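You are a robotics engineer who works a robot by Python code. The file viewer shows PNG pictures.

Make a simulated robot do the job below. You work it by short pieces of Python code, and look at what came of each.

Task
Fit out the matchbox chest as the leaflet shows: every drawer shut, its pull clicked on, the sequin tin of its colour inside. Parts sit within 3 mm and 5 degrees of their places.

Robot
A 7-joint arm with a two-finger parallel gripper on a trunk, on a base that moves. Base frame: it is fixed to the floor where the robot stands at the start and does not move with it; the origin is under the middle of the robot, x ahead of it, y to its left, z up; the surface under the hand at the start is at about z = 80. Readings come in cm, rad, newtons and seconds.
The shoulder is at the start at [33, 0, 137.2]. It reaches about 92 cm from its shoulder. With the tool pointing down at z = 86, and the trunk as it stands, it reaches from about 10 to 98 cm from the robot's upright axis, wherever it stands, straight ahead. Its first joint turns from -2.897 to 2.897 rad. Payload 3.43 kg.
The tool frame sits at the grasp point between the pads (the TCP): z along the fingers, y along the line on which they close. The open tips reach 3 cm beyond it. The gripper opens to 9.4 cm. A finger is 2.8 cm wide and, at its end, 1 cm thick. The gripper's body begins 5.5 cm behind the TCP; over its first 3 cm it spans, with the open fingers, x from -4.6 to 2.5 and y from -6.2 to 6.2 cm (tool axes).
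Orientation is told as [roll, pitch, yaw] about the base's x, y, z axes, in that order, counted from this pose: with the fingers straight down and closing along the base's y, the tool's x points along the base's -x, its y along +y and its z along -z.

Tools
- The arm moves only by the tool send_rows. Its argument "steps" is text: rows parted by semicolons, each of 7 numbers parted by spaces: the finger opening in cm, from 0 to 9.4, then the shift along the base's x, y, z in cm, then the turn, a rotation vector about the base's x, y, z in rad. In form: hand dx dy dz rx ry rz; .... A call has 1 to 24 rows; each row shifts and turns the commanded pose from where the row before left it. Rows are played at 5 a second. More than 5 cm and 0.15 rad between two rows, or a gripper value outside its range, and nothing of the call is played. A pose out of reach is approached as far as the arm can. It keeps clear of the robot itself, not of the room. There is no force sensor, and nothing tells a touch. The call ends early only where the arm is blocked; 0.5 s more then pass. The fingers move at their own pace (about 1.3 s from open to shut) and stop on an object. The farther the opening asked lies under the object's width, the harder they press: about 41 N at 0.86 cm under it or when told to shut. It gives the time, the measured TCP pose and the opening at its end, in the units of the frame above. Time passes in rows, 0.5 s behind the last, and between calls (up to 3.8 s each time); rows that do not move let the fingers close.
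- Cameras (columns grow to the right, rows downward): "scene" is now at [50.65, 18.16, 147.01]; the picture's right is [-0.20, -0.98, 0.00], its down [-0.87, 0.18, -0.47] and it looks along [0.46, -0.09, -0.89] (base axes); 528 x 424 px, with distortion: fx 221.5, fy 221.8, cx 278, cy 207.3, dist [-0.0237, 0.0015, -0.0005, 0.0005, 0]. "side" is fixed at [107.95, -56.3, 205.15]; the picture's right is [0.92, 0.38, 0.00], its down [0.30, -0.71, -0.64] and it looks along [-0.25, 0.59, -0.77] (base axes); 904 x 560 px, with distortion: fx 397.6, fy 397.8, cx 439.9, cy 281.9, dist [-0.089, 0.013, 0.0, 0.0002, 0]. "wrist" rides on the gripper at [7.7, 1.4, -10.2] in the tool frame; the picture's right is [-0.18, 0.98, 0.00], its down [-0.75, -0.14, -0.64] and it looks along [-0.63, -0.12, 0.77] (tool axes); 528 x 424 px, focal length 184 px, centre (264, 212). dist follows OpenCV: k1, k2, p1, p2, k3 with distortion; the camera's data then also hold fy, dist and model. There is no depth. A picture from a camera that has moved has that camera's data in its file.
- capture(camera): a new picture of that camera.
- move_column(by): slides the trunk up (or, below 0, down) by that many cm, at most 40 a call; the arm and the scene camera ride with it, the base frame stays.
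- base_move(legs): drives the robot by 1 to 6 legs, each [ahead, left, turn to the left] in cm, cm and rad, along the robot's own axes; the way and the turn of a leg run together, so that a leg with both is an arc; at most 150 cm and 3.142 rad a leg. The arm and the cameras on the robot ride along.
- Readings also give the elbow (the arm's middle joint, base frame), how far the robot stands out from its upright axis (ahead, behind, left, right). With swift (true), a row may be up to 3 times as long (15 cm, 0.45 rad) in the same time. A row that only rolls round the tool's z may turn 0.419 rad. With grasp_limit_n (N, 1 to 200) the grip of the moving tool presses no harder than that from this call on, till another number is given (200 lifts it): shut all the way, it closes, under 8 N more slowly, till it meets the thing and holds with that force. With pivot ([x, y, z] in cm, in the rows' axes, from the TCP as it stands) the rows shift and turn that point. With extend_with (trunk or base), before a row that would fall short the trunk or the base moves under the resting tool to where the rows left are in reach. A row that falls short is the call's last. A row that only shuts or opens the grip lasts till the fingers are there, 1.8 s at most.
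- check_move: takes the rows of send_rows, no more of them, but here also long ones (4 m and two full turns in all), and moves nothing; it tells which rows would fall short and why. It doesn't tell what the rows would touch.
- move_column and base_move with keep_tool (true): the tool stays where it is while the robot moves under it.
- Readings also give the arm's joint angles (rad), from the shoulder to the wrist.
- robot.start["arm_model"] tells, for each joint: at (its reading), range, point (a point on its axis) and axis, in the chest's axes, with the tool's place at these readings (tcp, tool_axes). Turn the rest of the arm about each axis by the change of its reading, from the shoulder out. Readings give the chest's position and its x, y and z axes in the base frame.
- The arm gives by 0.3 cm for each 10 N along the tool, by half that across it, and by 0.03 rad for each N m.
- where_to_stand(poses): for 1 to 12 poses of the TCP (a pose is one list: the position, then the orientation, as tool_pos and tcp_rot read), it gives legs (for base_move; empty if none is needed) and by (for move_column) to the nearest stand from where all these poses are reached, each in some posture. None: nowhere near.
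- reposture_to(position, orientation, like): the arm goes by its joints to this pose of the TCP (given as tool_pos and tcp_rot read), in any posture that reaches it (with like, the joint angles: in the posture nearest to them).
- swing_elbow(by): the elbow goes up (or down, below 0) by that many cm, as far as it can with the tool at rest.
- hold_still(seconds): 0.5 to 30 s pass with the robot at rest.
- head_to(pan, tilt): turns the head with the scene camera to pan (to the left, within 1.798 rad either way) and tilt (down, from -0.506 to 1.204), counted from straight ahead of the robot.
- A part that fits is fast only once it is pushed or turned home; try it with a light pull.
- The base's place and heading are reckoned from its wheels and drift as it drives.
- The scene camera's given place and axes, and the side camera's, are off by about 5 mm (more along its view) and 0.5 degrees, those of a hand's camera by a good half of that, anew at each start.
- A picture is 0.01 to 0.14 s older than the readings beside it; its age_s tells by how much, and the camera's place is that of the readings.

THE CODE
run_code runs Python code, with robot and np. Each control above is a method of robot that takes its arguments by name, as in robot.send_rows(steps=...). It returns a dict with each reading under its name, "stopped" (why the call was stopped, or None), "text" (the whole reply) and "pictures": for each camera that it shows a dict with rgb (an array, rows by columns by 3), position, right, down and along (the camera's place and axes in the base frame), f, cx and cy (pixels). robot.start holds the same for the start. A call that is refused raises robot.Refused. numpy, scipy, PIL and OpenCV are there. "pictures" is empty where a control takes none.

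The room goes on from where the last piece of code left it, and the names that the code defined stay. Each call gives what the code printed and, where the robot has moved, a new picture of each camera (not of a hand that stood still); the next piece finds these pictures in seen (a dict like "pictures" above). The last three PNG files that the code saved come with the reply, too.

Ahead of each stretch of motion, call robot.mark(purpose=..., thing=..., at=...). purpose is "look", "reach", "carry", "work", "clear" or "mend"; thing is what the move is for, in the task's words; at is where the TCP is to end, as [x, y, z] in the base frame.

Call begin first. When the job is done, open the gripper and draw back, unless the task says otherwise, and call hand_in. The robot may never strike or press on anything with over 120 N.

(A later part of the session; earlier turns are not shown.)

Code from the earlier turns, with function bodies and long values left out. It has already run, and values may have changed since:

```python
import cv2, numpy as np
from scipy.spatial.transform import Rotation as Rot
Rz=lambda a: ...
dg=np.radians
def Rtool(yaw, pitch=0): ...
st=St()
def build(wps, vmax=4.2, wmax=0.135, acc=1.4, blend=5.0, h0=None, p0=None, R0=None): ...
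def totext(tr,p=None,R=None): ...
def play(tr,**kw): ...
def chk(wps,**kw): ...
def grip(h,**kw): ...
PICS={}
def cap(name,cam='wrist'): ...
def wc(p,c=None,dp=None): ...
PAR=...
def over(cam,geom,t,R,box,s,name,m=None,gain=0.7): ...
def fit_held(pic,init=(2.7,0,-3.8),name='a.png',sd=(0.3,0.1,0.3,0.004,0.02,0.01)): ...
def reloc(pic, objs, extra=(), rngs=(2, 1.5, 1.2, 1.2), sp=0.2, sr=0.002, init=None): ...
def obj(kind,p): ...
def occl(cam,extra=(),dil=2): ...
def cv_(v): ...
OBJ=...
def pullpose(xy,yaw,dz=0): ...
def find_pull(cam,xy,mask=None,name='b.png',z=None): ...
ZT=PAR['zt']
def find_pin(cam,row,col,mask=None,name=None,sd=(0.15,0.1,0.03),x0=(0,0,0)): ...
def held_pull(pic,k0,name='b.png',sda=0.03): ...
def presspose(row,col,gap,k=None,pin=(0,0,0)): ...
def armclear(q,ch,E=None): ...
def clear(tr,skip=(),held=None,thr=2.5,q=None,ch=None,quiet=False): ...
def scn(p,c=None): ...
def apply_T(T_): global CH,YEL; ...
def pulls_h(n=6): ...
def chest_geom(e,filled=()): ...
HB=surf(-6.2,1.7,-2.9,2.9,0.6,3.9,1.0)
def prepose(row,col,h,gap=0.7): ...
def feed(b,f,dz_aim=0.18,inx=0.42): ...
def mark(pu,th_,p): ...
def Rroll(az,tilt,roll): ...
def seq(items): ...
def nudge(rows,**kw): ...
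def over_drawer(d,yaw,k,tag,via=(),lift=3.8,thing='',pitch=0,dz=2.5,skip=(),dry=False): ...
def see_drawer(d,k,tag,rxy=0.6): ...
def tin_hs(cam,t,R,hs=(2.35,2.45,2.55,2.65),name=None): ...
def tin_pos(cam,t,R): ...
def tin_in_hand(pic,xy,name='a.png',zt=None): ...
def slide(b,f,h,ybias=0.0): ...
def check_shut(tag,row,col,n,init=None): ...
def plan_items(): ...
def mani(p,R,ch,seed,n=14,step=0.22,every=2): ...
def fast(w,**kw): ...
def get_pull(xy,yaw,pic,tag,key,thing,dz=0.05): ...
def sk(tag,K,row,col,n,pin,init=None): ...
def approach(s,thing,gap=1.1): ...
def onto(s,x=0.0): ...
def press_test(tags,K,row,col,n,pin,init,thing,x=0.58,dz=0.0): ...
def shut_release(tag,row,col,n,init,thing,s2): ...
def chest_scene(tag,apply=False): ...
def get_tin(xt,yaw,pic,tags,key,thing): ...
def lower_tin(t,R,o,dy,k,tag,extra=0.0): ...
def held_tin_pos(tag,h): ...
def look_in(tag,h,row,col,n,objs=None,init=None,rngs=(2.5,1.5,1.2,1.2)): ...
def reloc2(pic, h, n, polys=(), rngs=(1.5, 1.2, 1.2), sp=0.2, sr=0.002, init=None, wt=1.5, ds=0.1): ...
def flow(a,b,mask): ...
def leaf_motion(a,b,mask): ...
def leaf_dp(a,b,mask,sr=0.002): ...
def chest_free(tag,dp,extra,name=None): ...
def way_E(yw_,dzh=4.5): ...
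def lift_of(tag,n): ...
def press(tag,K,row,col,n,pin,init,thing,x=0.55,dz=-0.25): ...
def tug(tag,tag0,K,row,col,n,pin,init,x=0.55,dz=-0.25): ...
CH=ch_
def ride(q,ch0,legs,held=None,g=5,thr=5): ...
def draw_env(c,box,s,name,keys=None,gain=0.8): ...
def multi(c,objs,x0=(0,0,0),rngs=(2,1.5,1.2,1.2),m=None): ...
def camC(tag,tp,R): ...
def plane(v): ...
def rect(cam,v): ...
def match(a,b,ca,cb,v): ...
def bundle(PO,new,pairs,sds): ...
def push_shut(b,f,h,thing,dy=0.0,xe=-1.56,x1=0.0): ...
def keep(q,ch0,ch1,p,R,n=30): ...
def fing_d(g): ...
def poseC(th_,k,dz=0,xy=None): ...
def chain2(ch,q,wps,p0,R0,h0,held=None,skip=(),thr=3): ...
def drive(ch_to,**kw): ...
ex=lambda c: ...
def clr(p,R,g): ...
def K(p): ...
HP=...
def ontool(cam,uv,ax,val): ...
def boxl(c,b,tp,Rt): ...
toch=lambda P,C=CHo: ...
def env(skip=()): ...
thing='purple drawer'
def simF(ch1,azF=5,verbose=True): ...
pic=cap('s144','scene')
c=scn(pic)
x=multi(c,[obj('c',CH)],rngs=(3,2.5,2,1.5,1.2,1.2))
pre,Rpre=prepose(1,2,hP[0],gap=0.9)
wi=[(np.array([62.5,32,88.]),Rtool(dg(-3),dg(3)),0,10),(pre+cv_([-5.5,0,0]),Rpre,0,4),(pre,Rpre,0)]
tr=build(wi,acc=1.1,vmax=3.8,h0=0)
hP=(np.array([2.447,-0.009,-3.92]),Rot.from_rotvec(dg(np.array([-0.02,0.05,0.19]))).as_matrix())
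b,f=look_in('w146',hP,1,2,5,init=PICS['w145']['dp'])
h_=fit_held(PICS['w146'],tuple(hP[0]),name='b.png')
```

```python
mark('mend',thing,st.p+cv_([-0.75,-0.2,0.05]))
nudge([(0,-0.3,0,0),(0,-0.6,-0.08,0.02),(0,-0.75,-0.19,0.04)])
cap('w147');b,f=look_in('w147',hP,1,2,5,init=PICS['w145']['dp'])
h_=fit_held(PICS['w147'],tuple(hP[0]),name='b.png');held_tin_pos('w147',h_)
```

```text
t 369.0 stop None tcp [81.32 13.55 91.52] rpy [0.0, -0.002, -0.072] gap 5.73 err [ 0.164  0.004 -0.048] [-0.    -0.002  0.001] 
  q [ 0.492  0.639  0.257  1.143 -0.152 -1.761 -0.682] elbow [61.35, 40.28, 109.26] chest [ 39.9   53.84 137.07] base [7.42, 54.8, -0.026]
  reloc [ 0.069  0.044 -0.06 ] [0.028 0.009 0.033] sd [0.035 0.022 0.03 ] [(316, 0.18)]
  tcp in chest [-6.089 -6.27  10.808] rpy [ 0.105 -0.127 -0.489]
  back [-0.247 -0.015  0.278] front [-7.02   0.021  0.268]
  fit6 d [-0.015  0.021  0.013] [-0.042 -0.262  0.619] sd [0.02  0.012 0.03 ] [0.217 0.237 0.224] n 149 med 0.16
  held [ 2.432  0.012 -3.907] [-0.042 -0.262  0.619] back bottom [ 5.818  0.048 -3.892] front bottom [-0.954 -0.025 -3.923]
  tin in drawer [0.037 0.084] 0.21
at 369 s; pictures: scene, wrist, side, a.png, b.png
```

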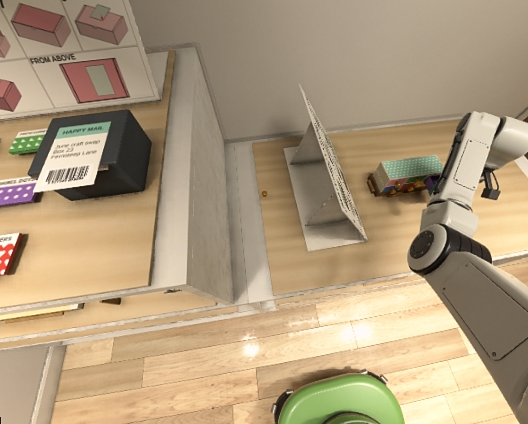

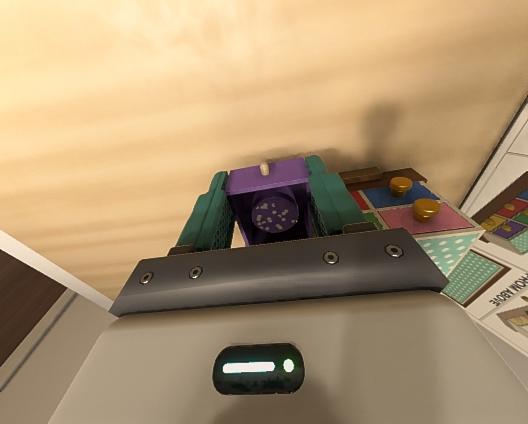

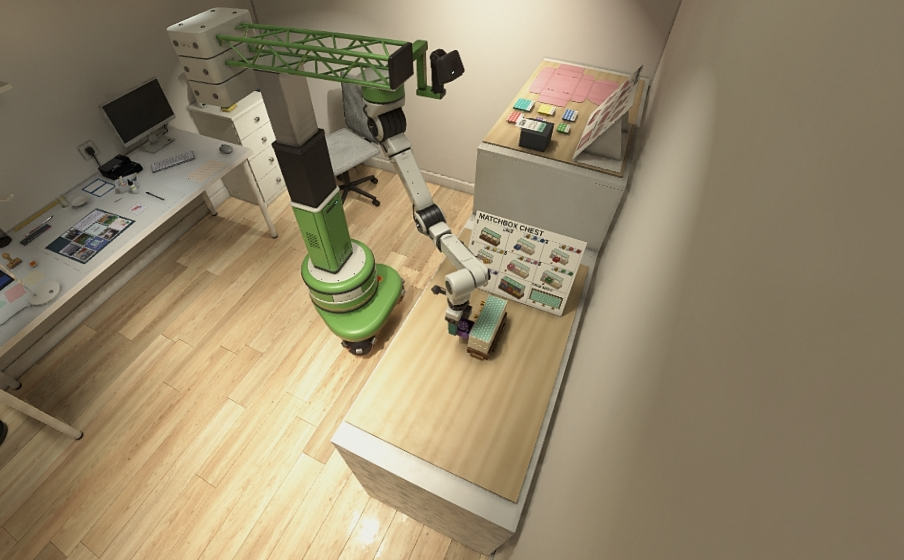

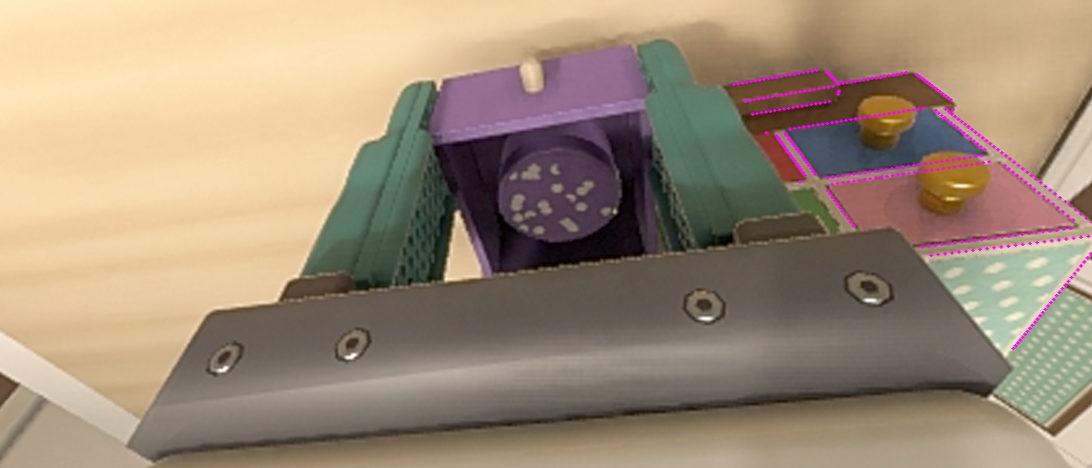

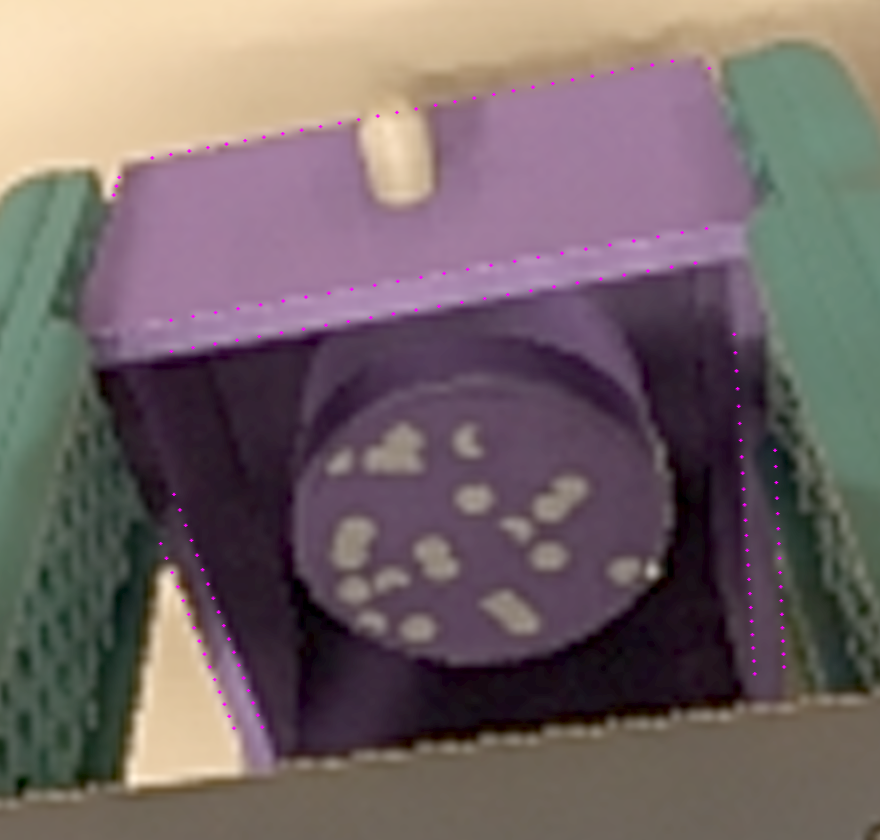

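```python
hP=(np.array([2.435,0.006,-3.912]),Rot.from_rotvec(dg(np.array([-0.03,-0.05,0.62]))).as_matrix())
b,f=look_in('w147',hP,1,2,5,init=PICS['w147']['dp'],rngs=(1.5,1.2,1.2))
mark('work',thing,st.p+cv_([4.3,0,0]))
dy_,dz_=-b[1]-0.01,0.19-b[2];L=0.4-b[0]
nudge([(0,L*f_,dy_,dz_) for f_ in(0.08,0.3,0.65,1)])
cap('w148');b,f=look_in('w148',hP,1,2,5,init=PICS['w147']['dp'])
h_=fit_held(PICS['w148'],tuple(hP[0]),name='b.png');held_tin_pos('w148',h_)
```

```text
reloc [ 0.069  0.044 -0.06 ] [0.028 0.009 0.033] sd [0.035 0.022 0.03 ] [(316, 0.18)]
  tcp in chest [-6.089 -6.27  10.808] rpy [ 0.105 -0.127 -0.489]
  back [-0.259  0.026  0.291] front [-7.032  0.01   0.27 ]
t 370.0 stop None tcp [81.79 13.5  91.5 ] rpy [0.0, -0.002, -0.072] gap 5.73 err [-0.022  0.033  0.033] [-0.    -0.002  0.001] 
  q [ 0.492  0.653  0.251  1.112 -0.152 -1.747 -0.675] elbow [61.64, 40.03, 109.46] chest [ 39.89  53.84 137.07] base [7.41, 54.8, -0.026]
  reloc [ 0.002  0.01  -0.053] [0.022 0.039 0.037] sd [0.033 0.019 0.029] [(348, 0.2)]
  tcp in chest [-5.579 -6.353 10.677] rpy [ 0.06  -0.11  -0.476]
  back [ 0.25  -0.059  0.159] front [-6.523 -0.076  0.14 ]
  fit6 d [-0.011  0.01   0.019] [-0.044 -0.259  0.581] sd [0.021 0.012 0.029] [0.217 0.235 0.223] n 147 med 0.14
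  held [ 2.424  0.016 -3.893] [-0.044 -0.259  0.581] back bottom [ 5.811  0.05  -3.878] front bottom [-0.962 -0.019 -3.909]
  tin in drawer [0.031 0.08 ] 0.2
at 370 s; pictures: scene, wrist, side, a.png, b.png
```

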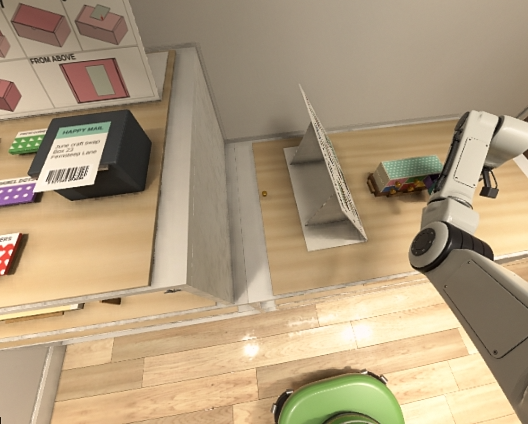

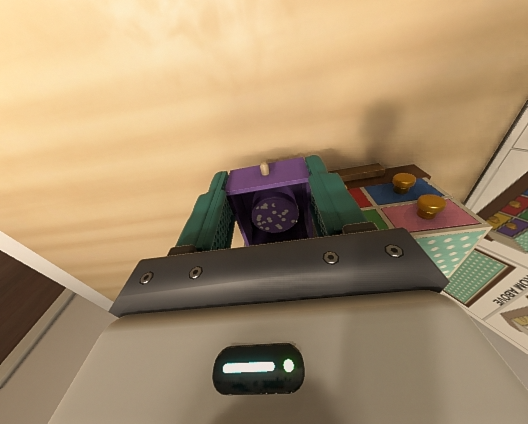

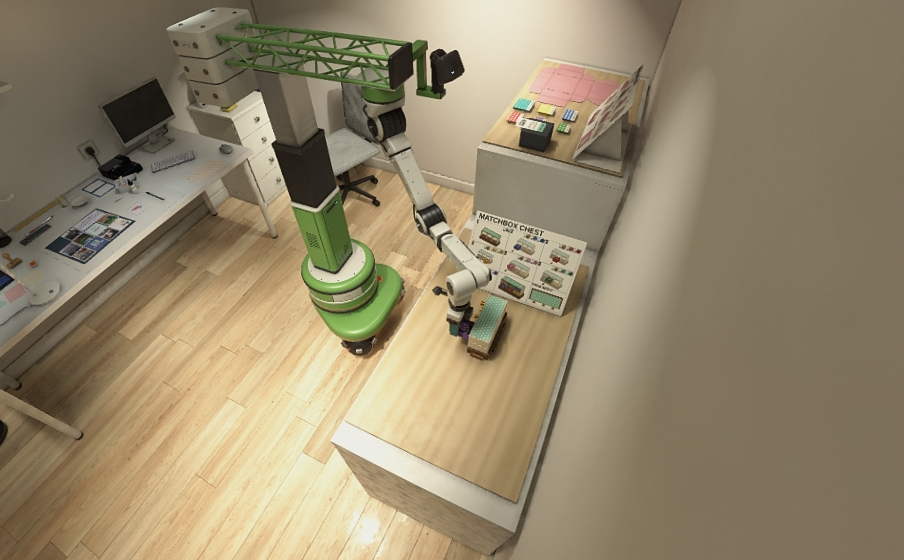

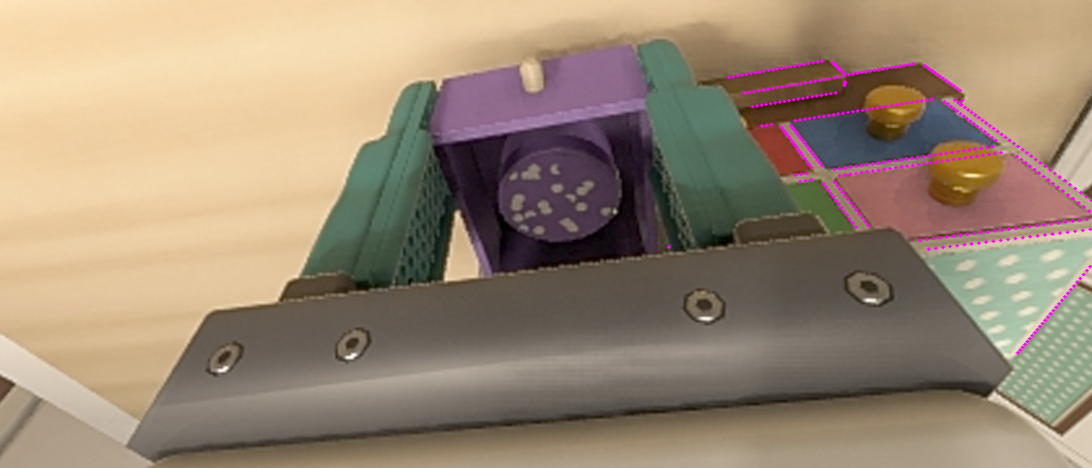

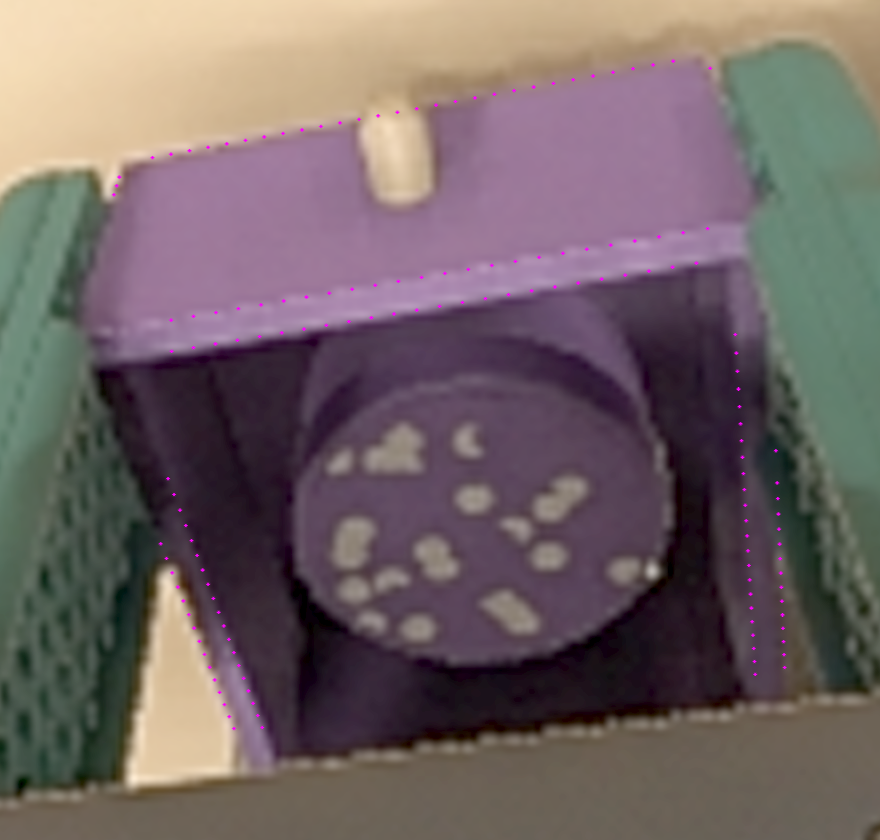

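```python
slide(b,f,hP,ybias=-0.02)
cap('w149');b,f=look_in('w149',hP,1,2,5,init=PICS['w148']['dp'])
h_=fit_held(PICS['w149'],tuple(hP[0]),name='b.png')
```

```text
slide [3.8  0.05 0.  ]
t 371.9 stop None tcp [85.69 13.24 91.46] rpy [0.0, -0.002, -0.072] gap 5.73 err [ 0.082 -0.023 -0.007] [-0.    -0.002  0.001] 
  q [ 0.496  0.759  0.216  0.918 -0.147 -1.662 -0.621] elbow [63.7, 39.18, 112.81] chest [ 39.89  53.84 137.07] base [7.41, 54.8, -0.026]
  reloc [ 0.025  0.119 -0.061] [-0.038 -0.013  0.124] sd [0.017 0.014 0.022] [(427, 0.19)]
  tcp in chest [-1.609 -6.244 10.699] rpy [ 0.001 -0.095 -0.286]
  back [4.219 0.065 0.179] front [-2.554  0.026  0.161]
  fit6 d [-0.063  0.019  0.144] [-0.036 -0.463  0.577] sd [0.024 0.015 0.042] [0.22  0.242 0.238] n 133 med 0.16
  held [ 2.372  0.025 -3.768] [-0.036 -0.463  0.577] back bottom [ 5.758  0.059 -3.74 ] front bottom [-1.015 -0.009 -3.795]
at 372 s; pictures: scene, wrist, side, a.png, b.png
```

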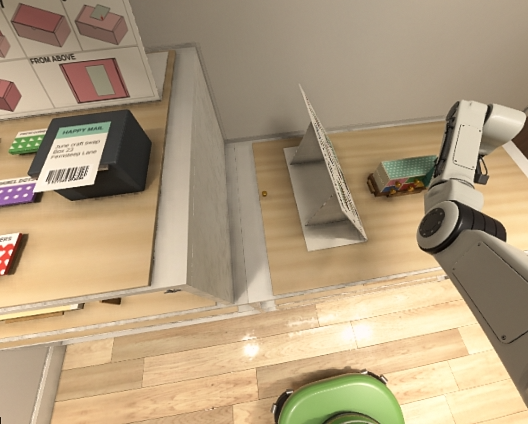

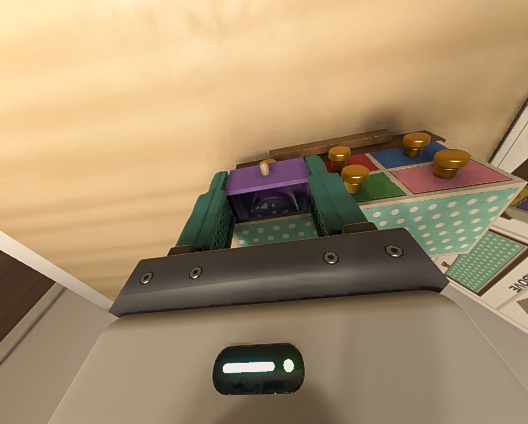

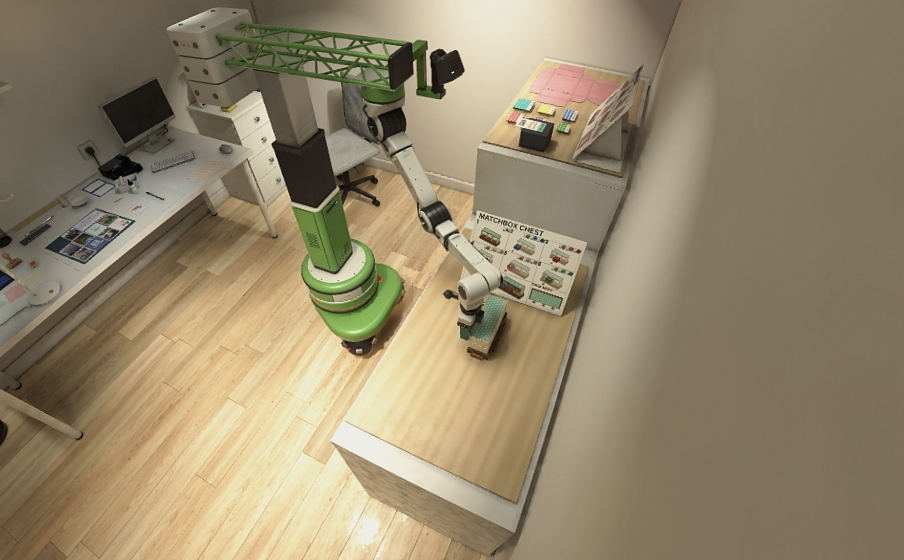

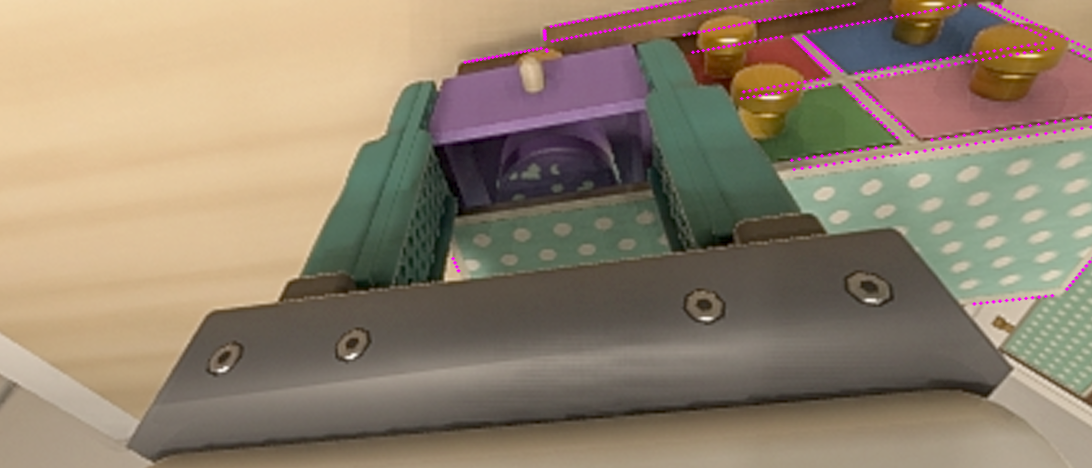

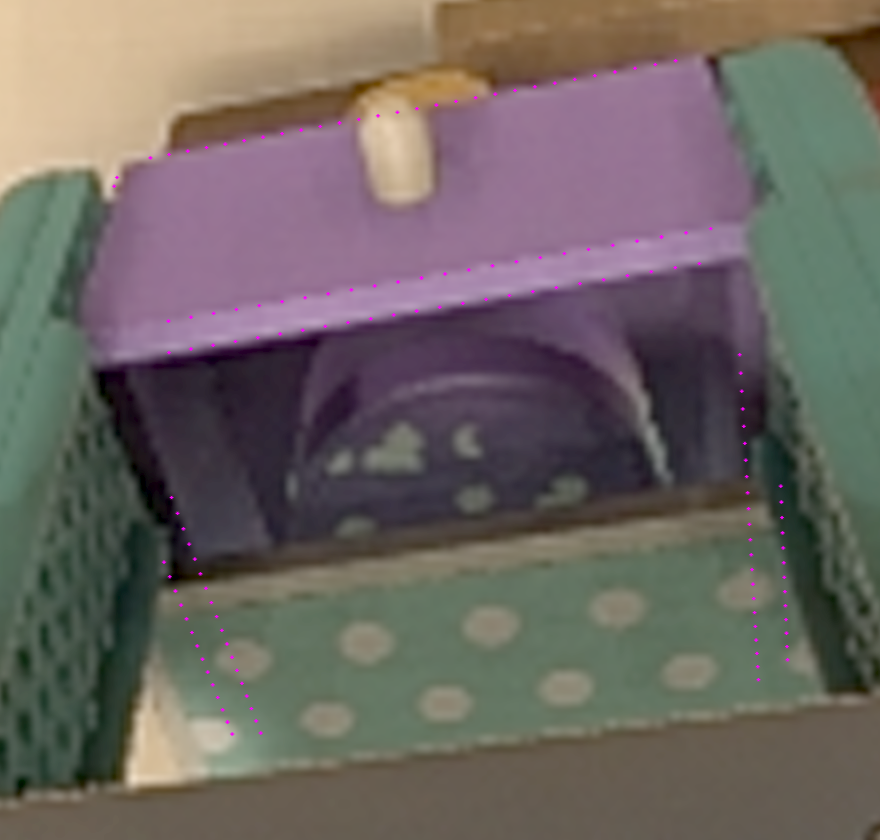

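```python
push_shut(b,f,hP,thing,dy=-0.03,xe=-1.58)
pic=cap('w150');tp,Rr=reloc(pic,[obj('c',CH)],lambda c:pulls_h(5),init=PICS['w149']['dp'],rngs=(2,1.5,1.2,1.2))
cam=wc(pic);over(cam,chest_geom(PAR),np.r_[CH[:2],ZT],Rz(CH[2]),(170,120,528,290),3.2,'a.png',occl(cam))
pinP=find_pin(cam,1,2,occl(cam,dil=1),name='b.png')
```

```text
t 377.0 stop None tcp [85.67 13.19 91.31] rpy [0.0, -0.002, -0.072] gap 2.63 err [ 0.042 -0.042 -0.027] [-0.    -0.002  0.001] 
  q [ 0.499  0.759  0.211  0.911 -0.143 -1.656 -0.62 ] elbow [64.03, 38.87, 112.48] chest [ 39.89  53.84 137.07] base [7.41, 54.8, -0.026]
  reloc [ 0.023  0.106 -0.02 ] [-0.075  0.074  0.105] sd [0.017 0.014 0.02 ] [(538, 0.21)]
  tcp in chest [-1.608 -6.29  10.577] rpy [-0.044 -0.111 -0.261]
  pin offset [0.111 0.017 0.002] n 33 med 0.36
at 377 s; pictures: scene, wrist, side, a.png, b.png
```

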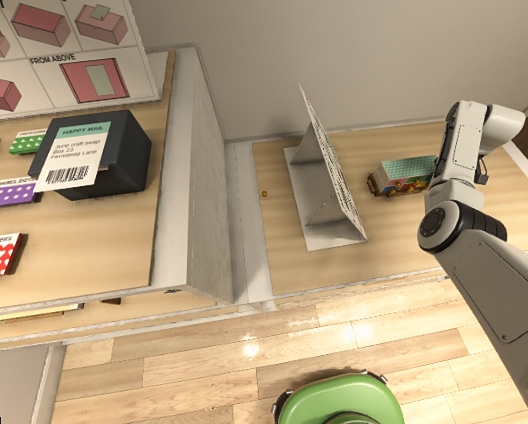

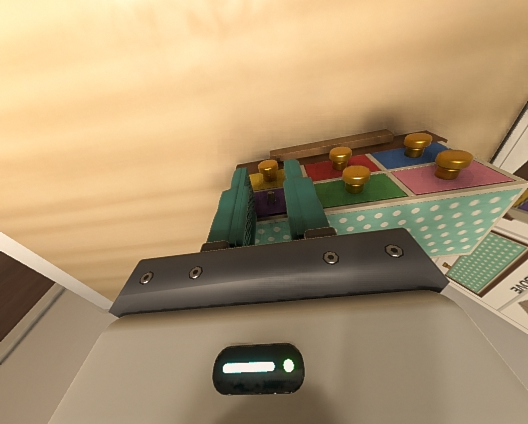

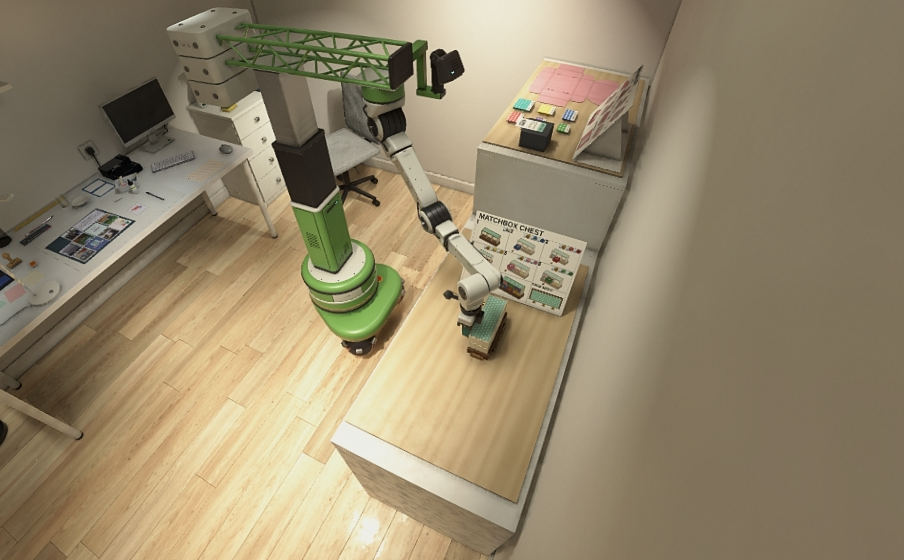

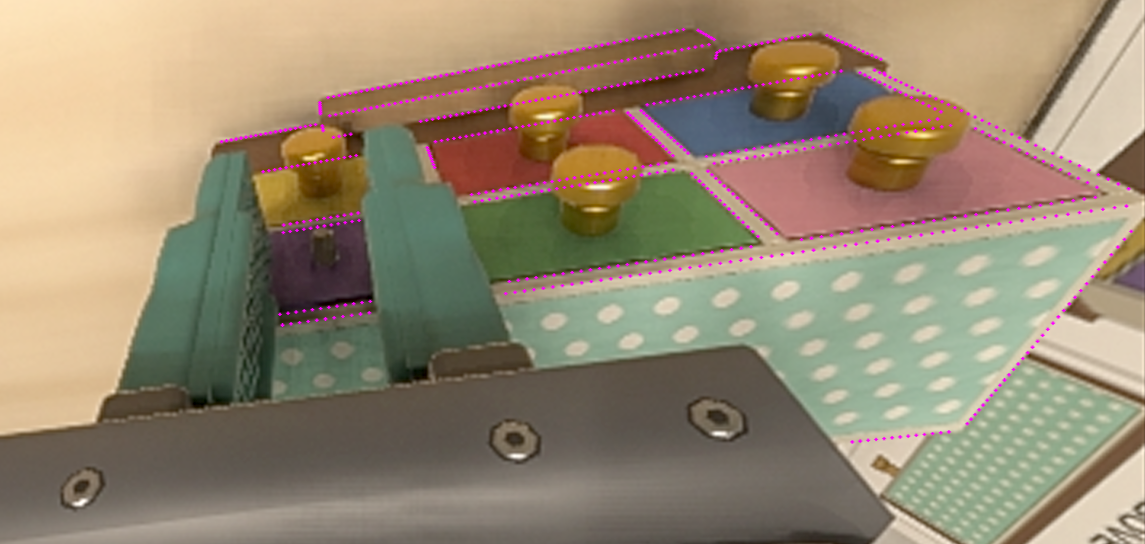

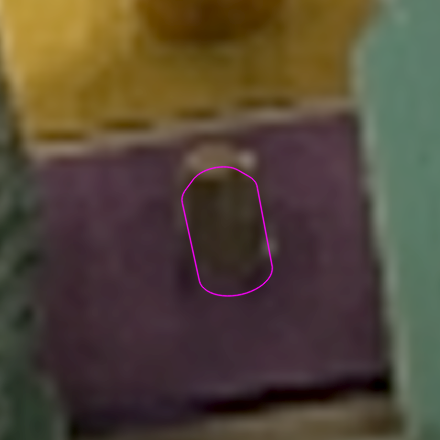

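```python
pinP=np.array([0,0.012,0]);xF=OBJ['F'][1];print(xF,CH)
for azF in(0,6):
  ph,Rh=pullpose(xF,dg(180+azF),4.5)
  for v in(((66,30),(64,60),(79,67)),((66.5,29),(63.5,62),(80,67.5))):
    wF=[(st.p+cv_([-3.2,0,0.2]),st.R,2.6,2),(np.array([*v[0],90.]),Rroll(-5,22,55),3,8),(np.array([*v[1],89.]),Rroll(8,38,135),3.2,8),(np.array([*v[2],88.5]),Rroll(azF,45,175),3.5,8),(ph,Rh,3.5)]
    tr=build(wF,vmax=4.6,wmax=0.14);print(azF,v);clear(tr[2:],thr=4.5)
```

```text
[98.031 66.886] [87.742 19.481 -0.066]
0 ((66, 30), (64, 60), (79, 67))
  rows 29 ik err 0.0 margin 0.2 q [-0.28  0.2  -0.19  1.46 -0.36 -0.97 -2.57] elbow [ 50.  58. 101.] | near: fing-F 3.4@27, fing-table 4.2@19, fing-pull4 4.5@0, fing-leaflet 4.5@11, arm-cabinet 4.5@28, arm-leaflet 7.2@24
0 ((66.5, 29), (63.5, 62), (80, 67.5))
  rows 29 ik err 0.0 margin 0.2 q [-0.23  0.2  -0.24  1.46 -0.36 -0.97 -2.56] elbow [ 50.  57. 101.] | near: fing-F 3.4@27, fing-table 4.2@19, fing-leaflet 4.4@11, fing-pull4 4.4@0, fing-pull2 4.4@0, arm-cabinet 4.6@28, arm-leaflet 7.5@24
6 ((66, 30), (64, 60), (79, 67))
  rows 30 ik err 0.0 margin 0.2 q [-0.39  0.19 -0.01  1.49 -0.26 -0.94 -2.77] elbow [ 50.  58. 101.] | near: fing-F 3.4@28, fing-table 4.2@19, fing-pull4 4.4@0, fing-leaflet 4.4@11, fing-pull2 4.5@0, arm-cabinet 5.8@29, arm-leaflet 5.8@25
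6 ((66.5, 29), (63.5, 62), (80, 67.5))
  rows 29 ik err 0.0 margin 0.2 q [-0.35  0.19 -0.07  1.49 -0.26 -0.94 -2.76] elbow [ 50.  58. 101.] | near: fing-F 3.4@27, fing-table 4.2@19, fing-pull4 4.5@0, fing-leaflet 4.5@11, fing-pull2 4.5@0, arm-cabinet 5.8@28, arm-leaflet 6.0@25
at 377 s; pictures: none, as the robot has not moved
```

```python
azF=4;thing='pull for the purple drawer';ph,Rh=pullpose(xF,dg(180+azF),4.5)
wF=[(st.p+cv_([-3.2,0,0.2]),st.R,2.6,2),(np.array([66.5,29,90.]),Rroll(-5,22,55),3.5,8),(np.array([63.5,62,89.]),Rroll(8,38,135),3.5,8),(np.array([80,67.3,88.5]),Rroll(azF,45,175),3.5,8),(ph,Rh,3.5)]
tr=build(wF,vmax=4.6,wmax=0.14);clear(tr[2:],thr=4.5);chk(wF,vmax=4.6,wmax=0.14)
mark('reach',thing,pullpose(xF,dg(180+azF),0)[0]);play(tr)
pic=cap('w151');cam=wc(pic);x1=find_pull(cam,xF,occl(cam,dil=1));print(armclear(st.q,st.ch))
```

```text
rows 29 ik err 0.0 margin 0.2 q [-0.31  0.19 -0.13  1.48 -0.29 -0.95 -2.69] elbow [ 50.  58. 101.] | near: fing-F 3.4@27, fing-table 4.2@19, fing-leaflet 4.2@11, fing-pull4 4.4@0, fing-pull2 4.5@0, arm-cabinet 5.4@28, arm-leaflet 6.4@24
31 rows; every row is in reach
  my ik [-0.31  0.19 -0.12  1.48 -0.29 -0.95 -2.69] 0.0 elbow [ 50.  58. 101.] lowest 100
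t 384.6 stop None tcp [96.89 66.98 88.44] rpy [-0.003, 0.784, -3.074] gap 3.49 err [-0.013  0.173 -0.165] [ 0.002  0.002 -0.   ] 
  q [-0.222  0.19  -0.269  1.484 -0.288 -0.949 -2.653] elbow [50.3, 57.06, 101.49] chest [ 39.89  53.86 137.06] base [7.42, 54.8, -0.026]
  pull at [98.208 67.004 -0.037] n 69 med 0.29
('cabinet', np.float64(4.3))
at 385 s; pictures: scene, wrist, side, b.png
```

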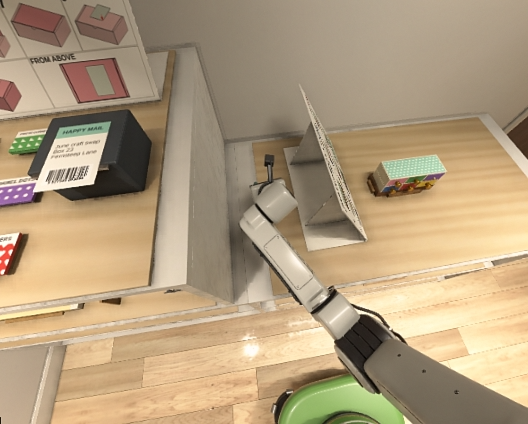

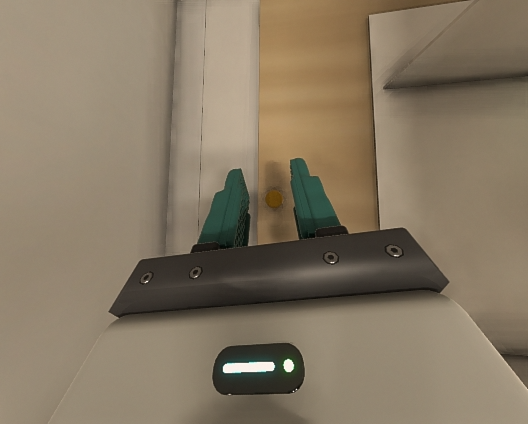

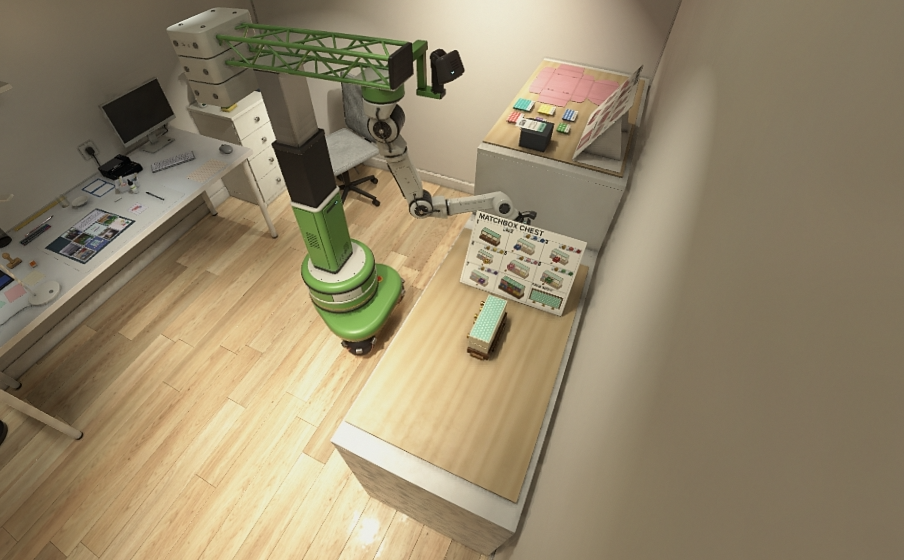

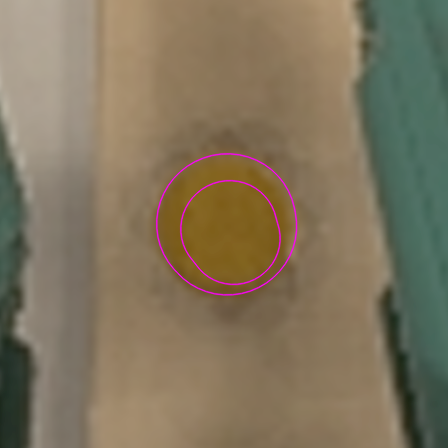

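```python
k0=get_pull(x1,dg(180+azF),PICS['w151'],'w152','F',thing,dz=0.0)
```

```text
rows 5 ik err 0.0 margin 0.35 q [-0.23  0.2  -0.22  1.34 -0.32 -0.82 -2.61] elbow [ 50.  57. 101.] | near: fing-table 0.5@4, arm-cabinet 5.5@0, arm-leaflet 6.8@0
t 385.9 stop None tcp [97.07 66.86 84.09] rpy [-0.003, 0.782, -3.074] gap 3.01 err [-0.017  0.048 -0.222] [ 0.002  0.004 -0.   ] 
  q [-0.223  0.199 -0.272  1.339 -0.323 -0.822 -2.594] elbow [50.53, 56.86, 101.59] chest [ 39.89  53.86 137.06] base [7.41, 54.8, -0.026]
  pull at [98.161 66.995 -0.172] n 75 med 0.42
  head in tool [-0.888  0.092  2.424]
at 386 s; pictures: scene, wrist, side, b.png
```

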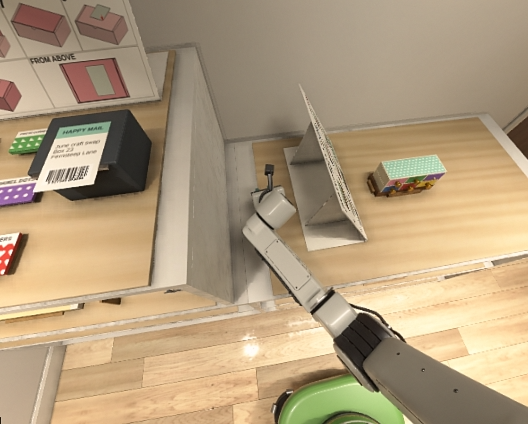

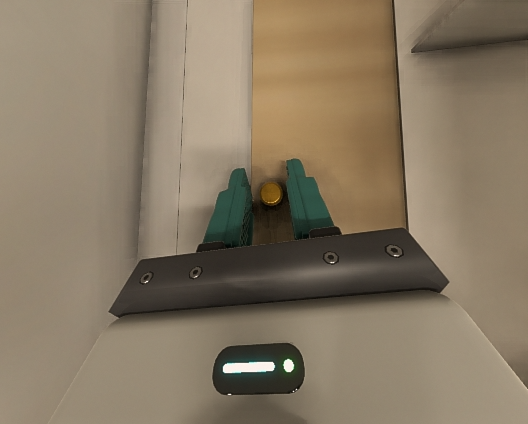

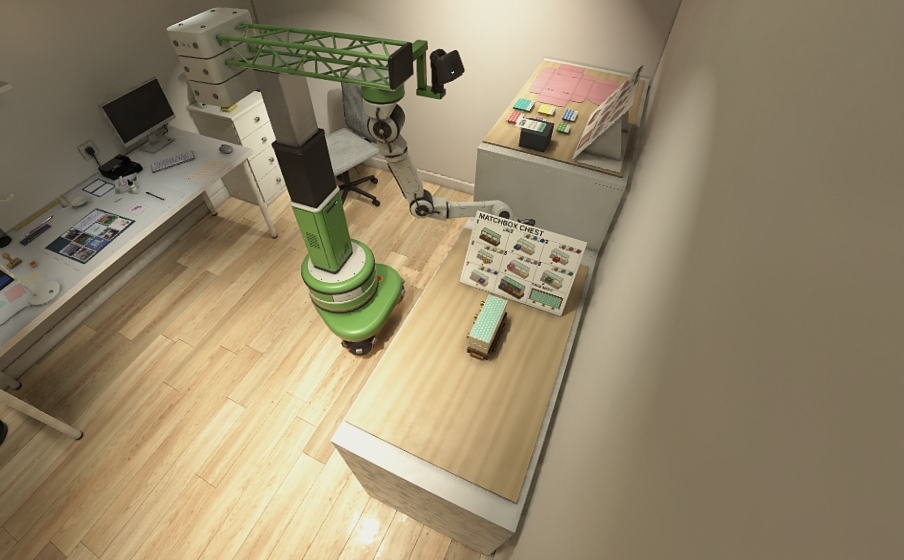

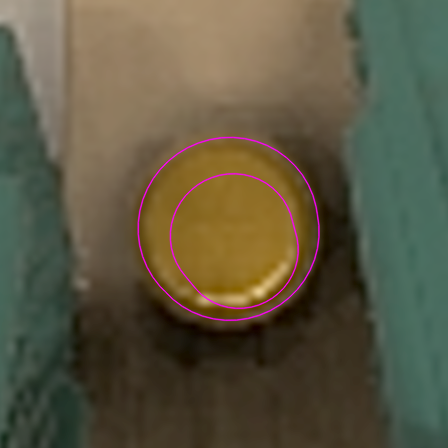

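```python
grip(0,grasp_limit_n=40);OBJ.pop('F');pic=cap('w153');KF=held_pull(pic,k0*[1,0,1])
pp,Rp=presspose(1,2,2.3,KF,pinP);pp=pp+[0,0,0.25];p0=st.p.copy()
wB=[(p0+[-1,0,3.2],st.R,0,3),(np.array([80,67.3,88.5]),Rroll(azF,45,175),0,8),(np.array([63.5,62,89.]),Rroll(8,42,135),0,8),(np.array([65.5,29,90.]),Rroll(-5,42,50),0,8),(pp+cv_([-4.5,0,0]),Rp,0,4),(pp,Rp,0)]
tr=build(wB,vmax=4.6,wmax=0.14,h0=0,acc=1.3);clear(tr[2:],held=HP,thr=4.5);chk(wB,vmax=4.6,wmax=0.14)
```

```text
t 386.5 stop None tcp [97.01 66.89 84.08] rpy [-0.005, 0.782, -3.074] gap 1.61 err [-0.077  0.078 -0.232] [0.003 0.004 0.001] 
  q [-0.223  0.199 -0.271  1.339 -0.321 -0.822 -2.595] elbow [50.28, 56.77, 101.23] chest [ 39.89  53.86 137.07] base [7.41, 54.8, -0.026]
  head in tool [-0.875  0.023  2.438] d [0.019 0.023 0.   ] n 51 med 0.3
  rows 29 ik err 0.0 margin 0.2 q [ 0.46  0.34  0.53  1.55  0.45 -1.36 -0.92] elbow [ 53.  45. 103.] | near: held-pull2 2.3@28, held-chest 2.4@28, fing-chest 2.7@28, fing-pull2 3.1@28, held-table 3.6@0, fing-pull4 3.8@28, fing-table 3.9@0, arm-cabinet 5.8@0, arm-leaflet 6.6@1
31 rows; every row is in reach
  my ik [ 0.46  0.34  0.53  1.55  0.45 -1.36 -0.92] 0.0 elbow [ 53.  45. 103.] lowest 100
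at 387 s; pictures: scene, wrist, side, b.png
```

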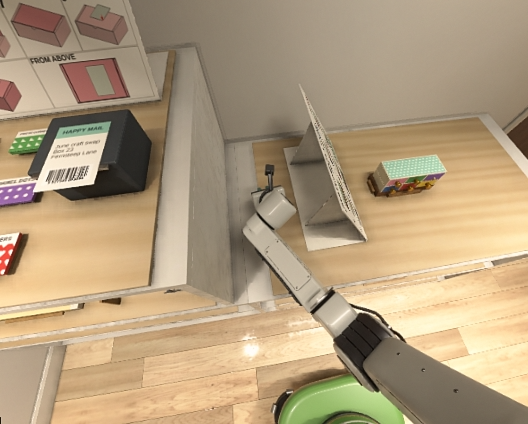

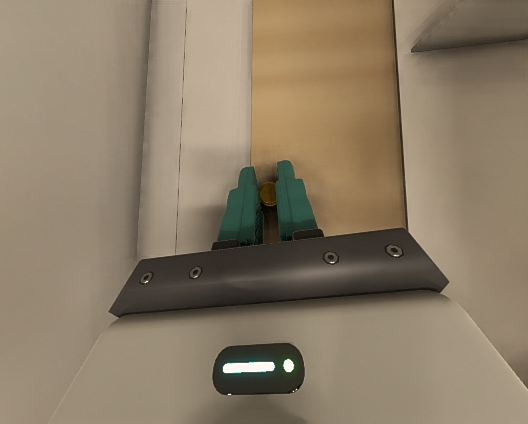

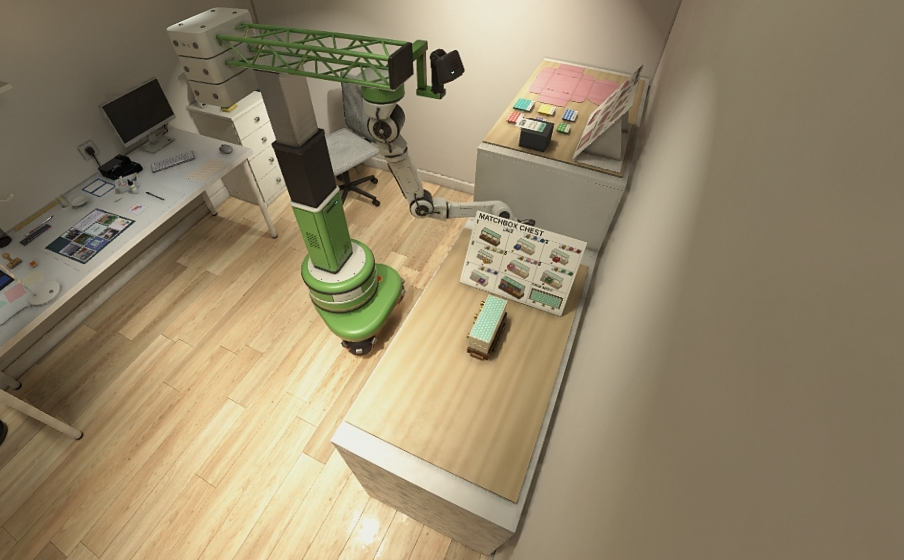

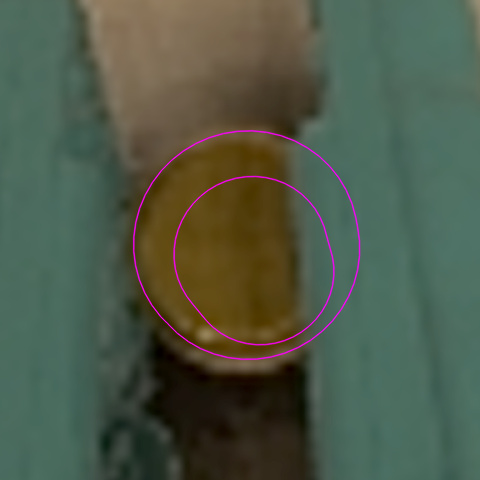

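```python
mark('carry',thing,pp);play(tr)
cap('w154');s=sk('w154',KF,1,2,5,pinP,[0.0,0.1,-0.05,0,0,0]);KFb=held_pull(PICS['w154'],KF)
```

```text
t 393.7 stop None tcp [81.55 13.81 90.15] rpy [-0.008, -0.78, -0.061] gap 1.61 err [ 0.1    0.232 -0.08 ] [-0.005  0.006 -0.   ] 
  q [ 0.326  0.356  0.661  1.557  0.41  -1.374 -0.955] elbow [53.98, 46.01, 103.31] chest [ 39.88  53.84 137.09] base [7.41, 54.8, -0.026]
  reloc [-0.152 -0.035 -0.232] [-0.089  0.021  0.128] sd [0.015 0.013 0.012] [(850, 0.21)]
  tcp in chest [-5.928 -6.043  9.25 ] rpy [ -0.402 -44.781   0.436]
  socket from pin foot [-2.345  0.267 -0.105] axis deg [ 0.152 -0.218]
  head in tool [-0.909  0.005  2.402] d [-0.05  -0.018 -0.002] n 36 med 0.21
at 394 s; pictures: scene, wrist, side, a.png, b.png
```

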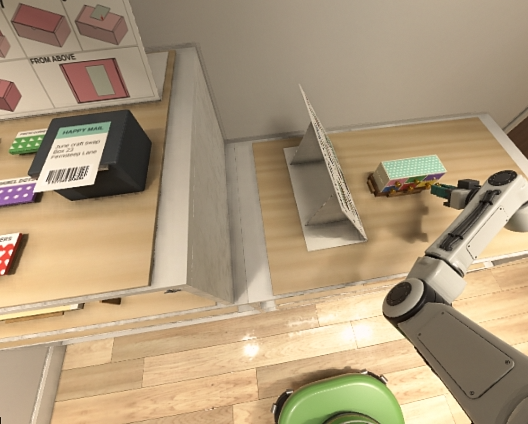

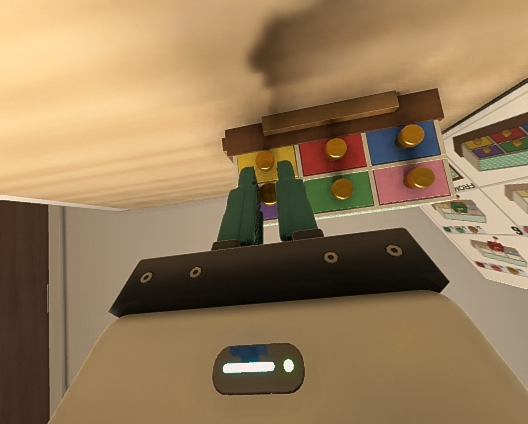

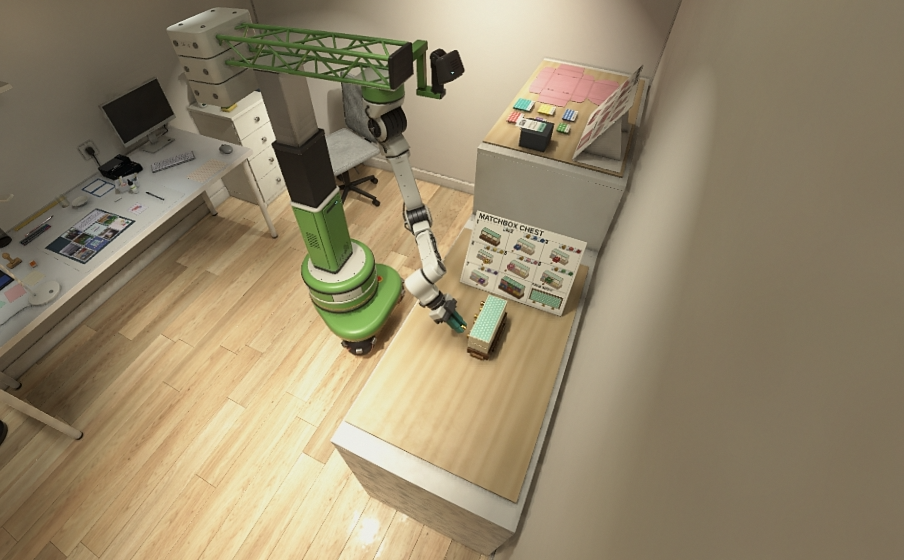

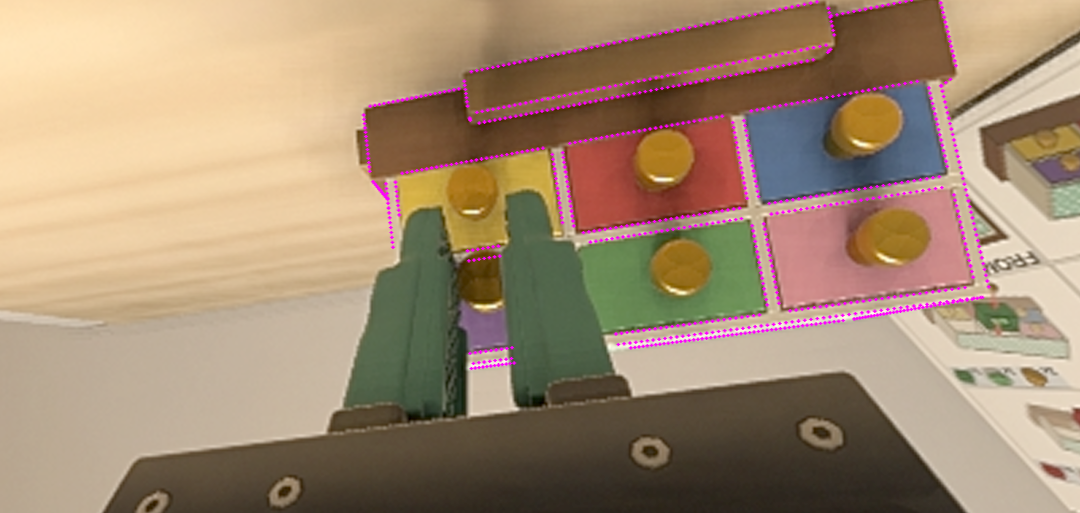

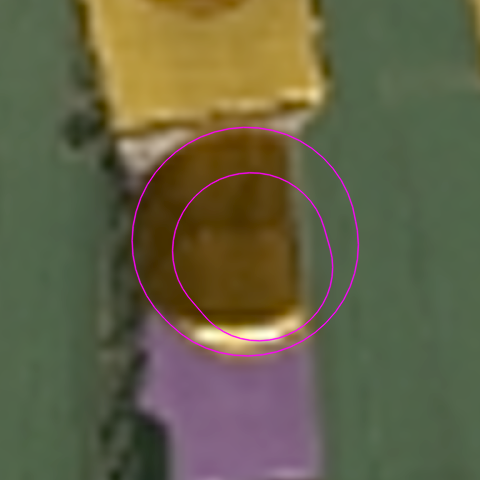

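```python
KF=np.array([-0.903,0.0,2.408]);s=sk('w154',KF,1,2,5,pinP,PICS['w154']['dp'])
s[1]*=0.6;approach(s,thing,gap=1.2);cap('w155');s=sk('w155',KF,1,2,5,pinP,PICS['w154']['dp']);held_pull(PICS['w155'],KF)
```

```text
reloc [-0.152 -0.035 -0.232] [-0.089  0.021  0.128] sd [0.015 0.013 0.012] [(850, 0.21)]
  tcp in chest [-5.928 -6.043  9.25 ] rpy [ -0.402 -44.781   0.436]
  socket from pin foot [-2.346  0.244 -0.064] axis deg [ 0.152 -0.218]
t 394.9 stop None tcp [82.65 13.46 90.07] rpy [-0.006, -0.779, -0.062] gap 1.61 err [ 0.066  0.104 -0.224] [-0.004  0.007 -0.   ] 
  q [ 0.335  0.386  0.651  1.517  0.396 -1.358 -0.96 ] elbow [54.61, 45.3, 103.89] chest [ 39.88  53.84 137.08] base [7.41, 54.8, -0.026]
  reloc [-0.083 -0.001 -0.138] [-0.003 -0.04   0.19 ] sd [0.014 0.011 0.01 ] [(865, 0.22)]
  tcp in chest [-4.784 -6.279  9.254] rpy [ -0.319 -44.743   0.4  ]
  socket from pin foot [-1.202  0.012 -0.062] axis deg [ 0.175 -0.257]
  head in tool [-0.881 -0.009  2.413] d [ 0.019 -0.009 -0.012] n 54 med 0.23
at 395 s; pictures: scene, wrist, side, a.png, b.png
```

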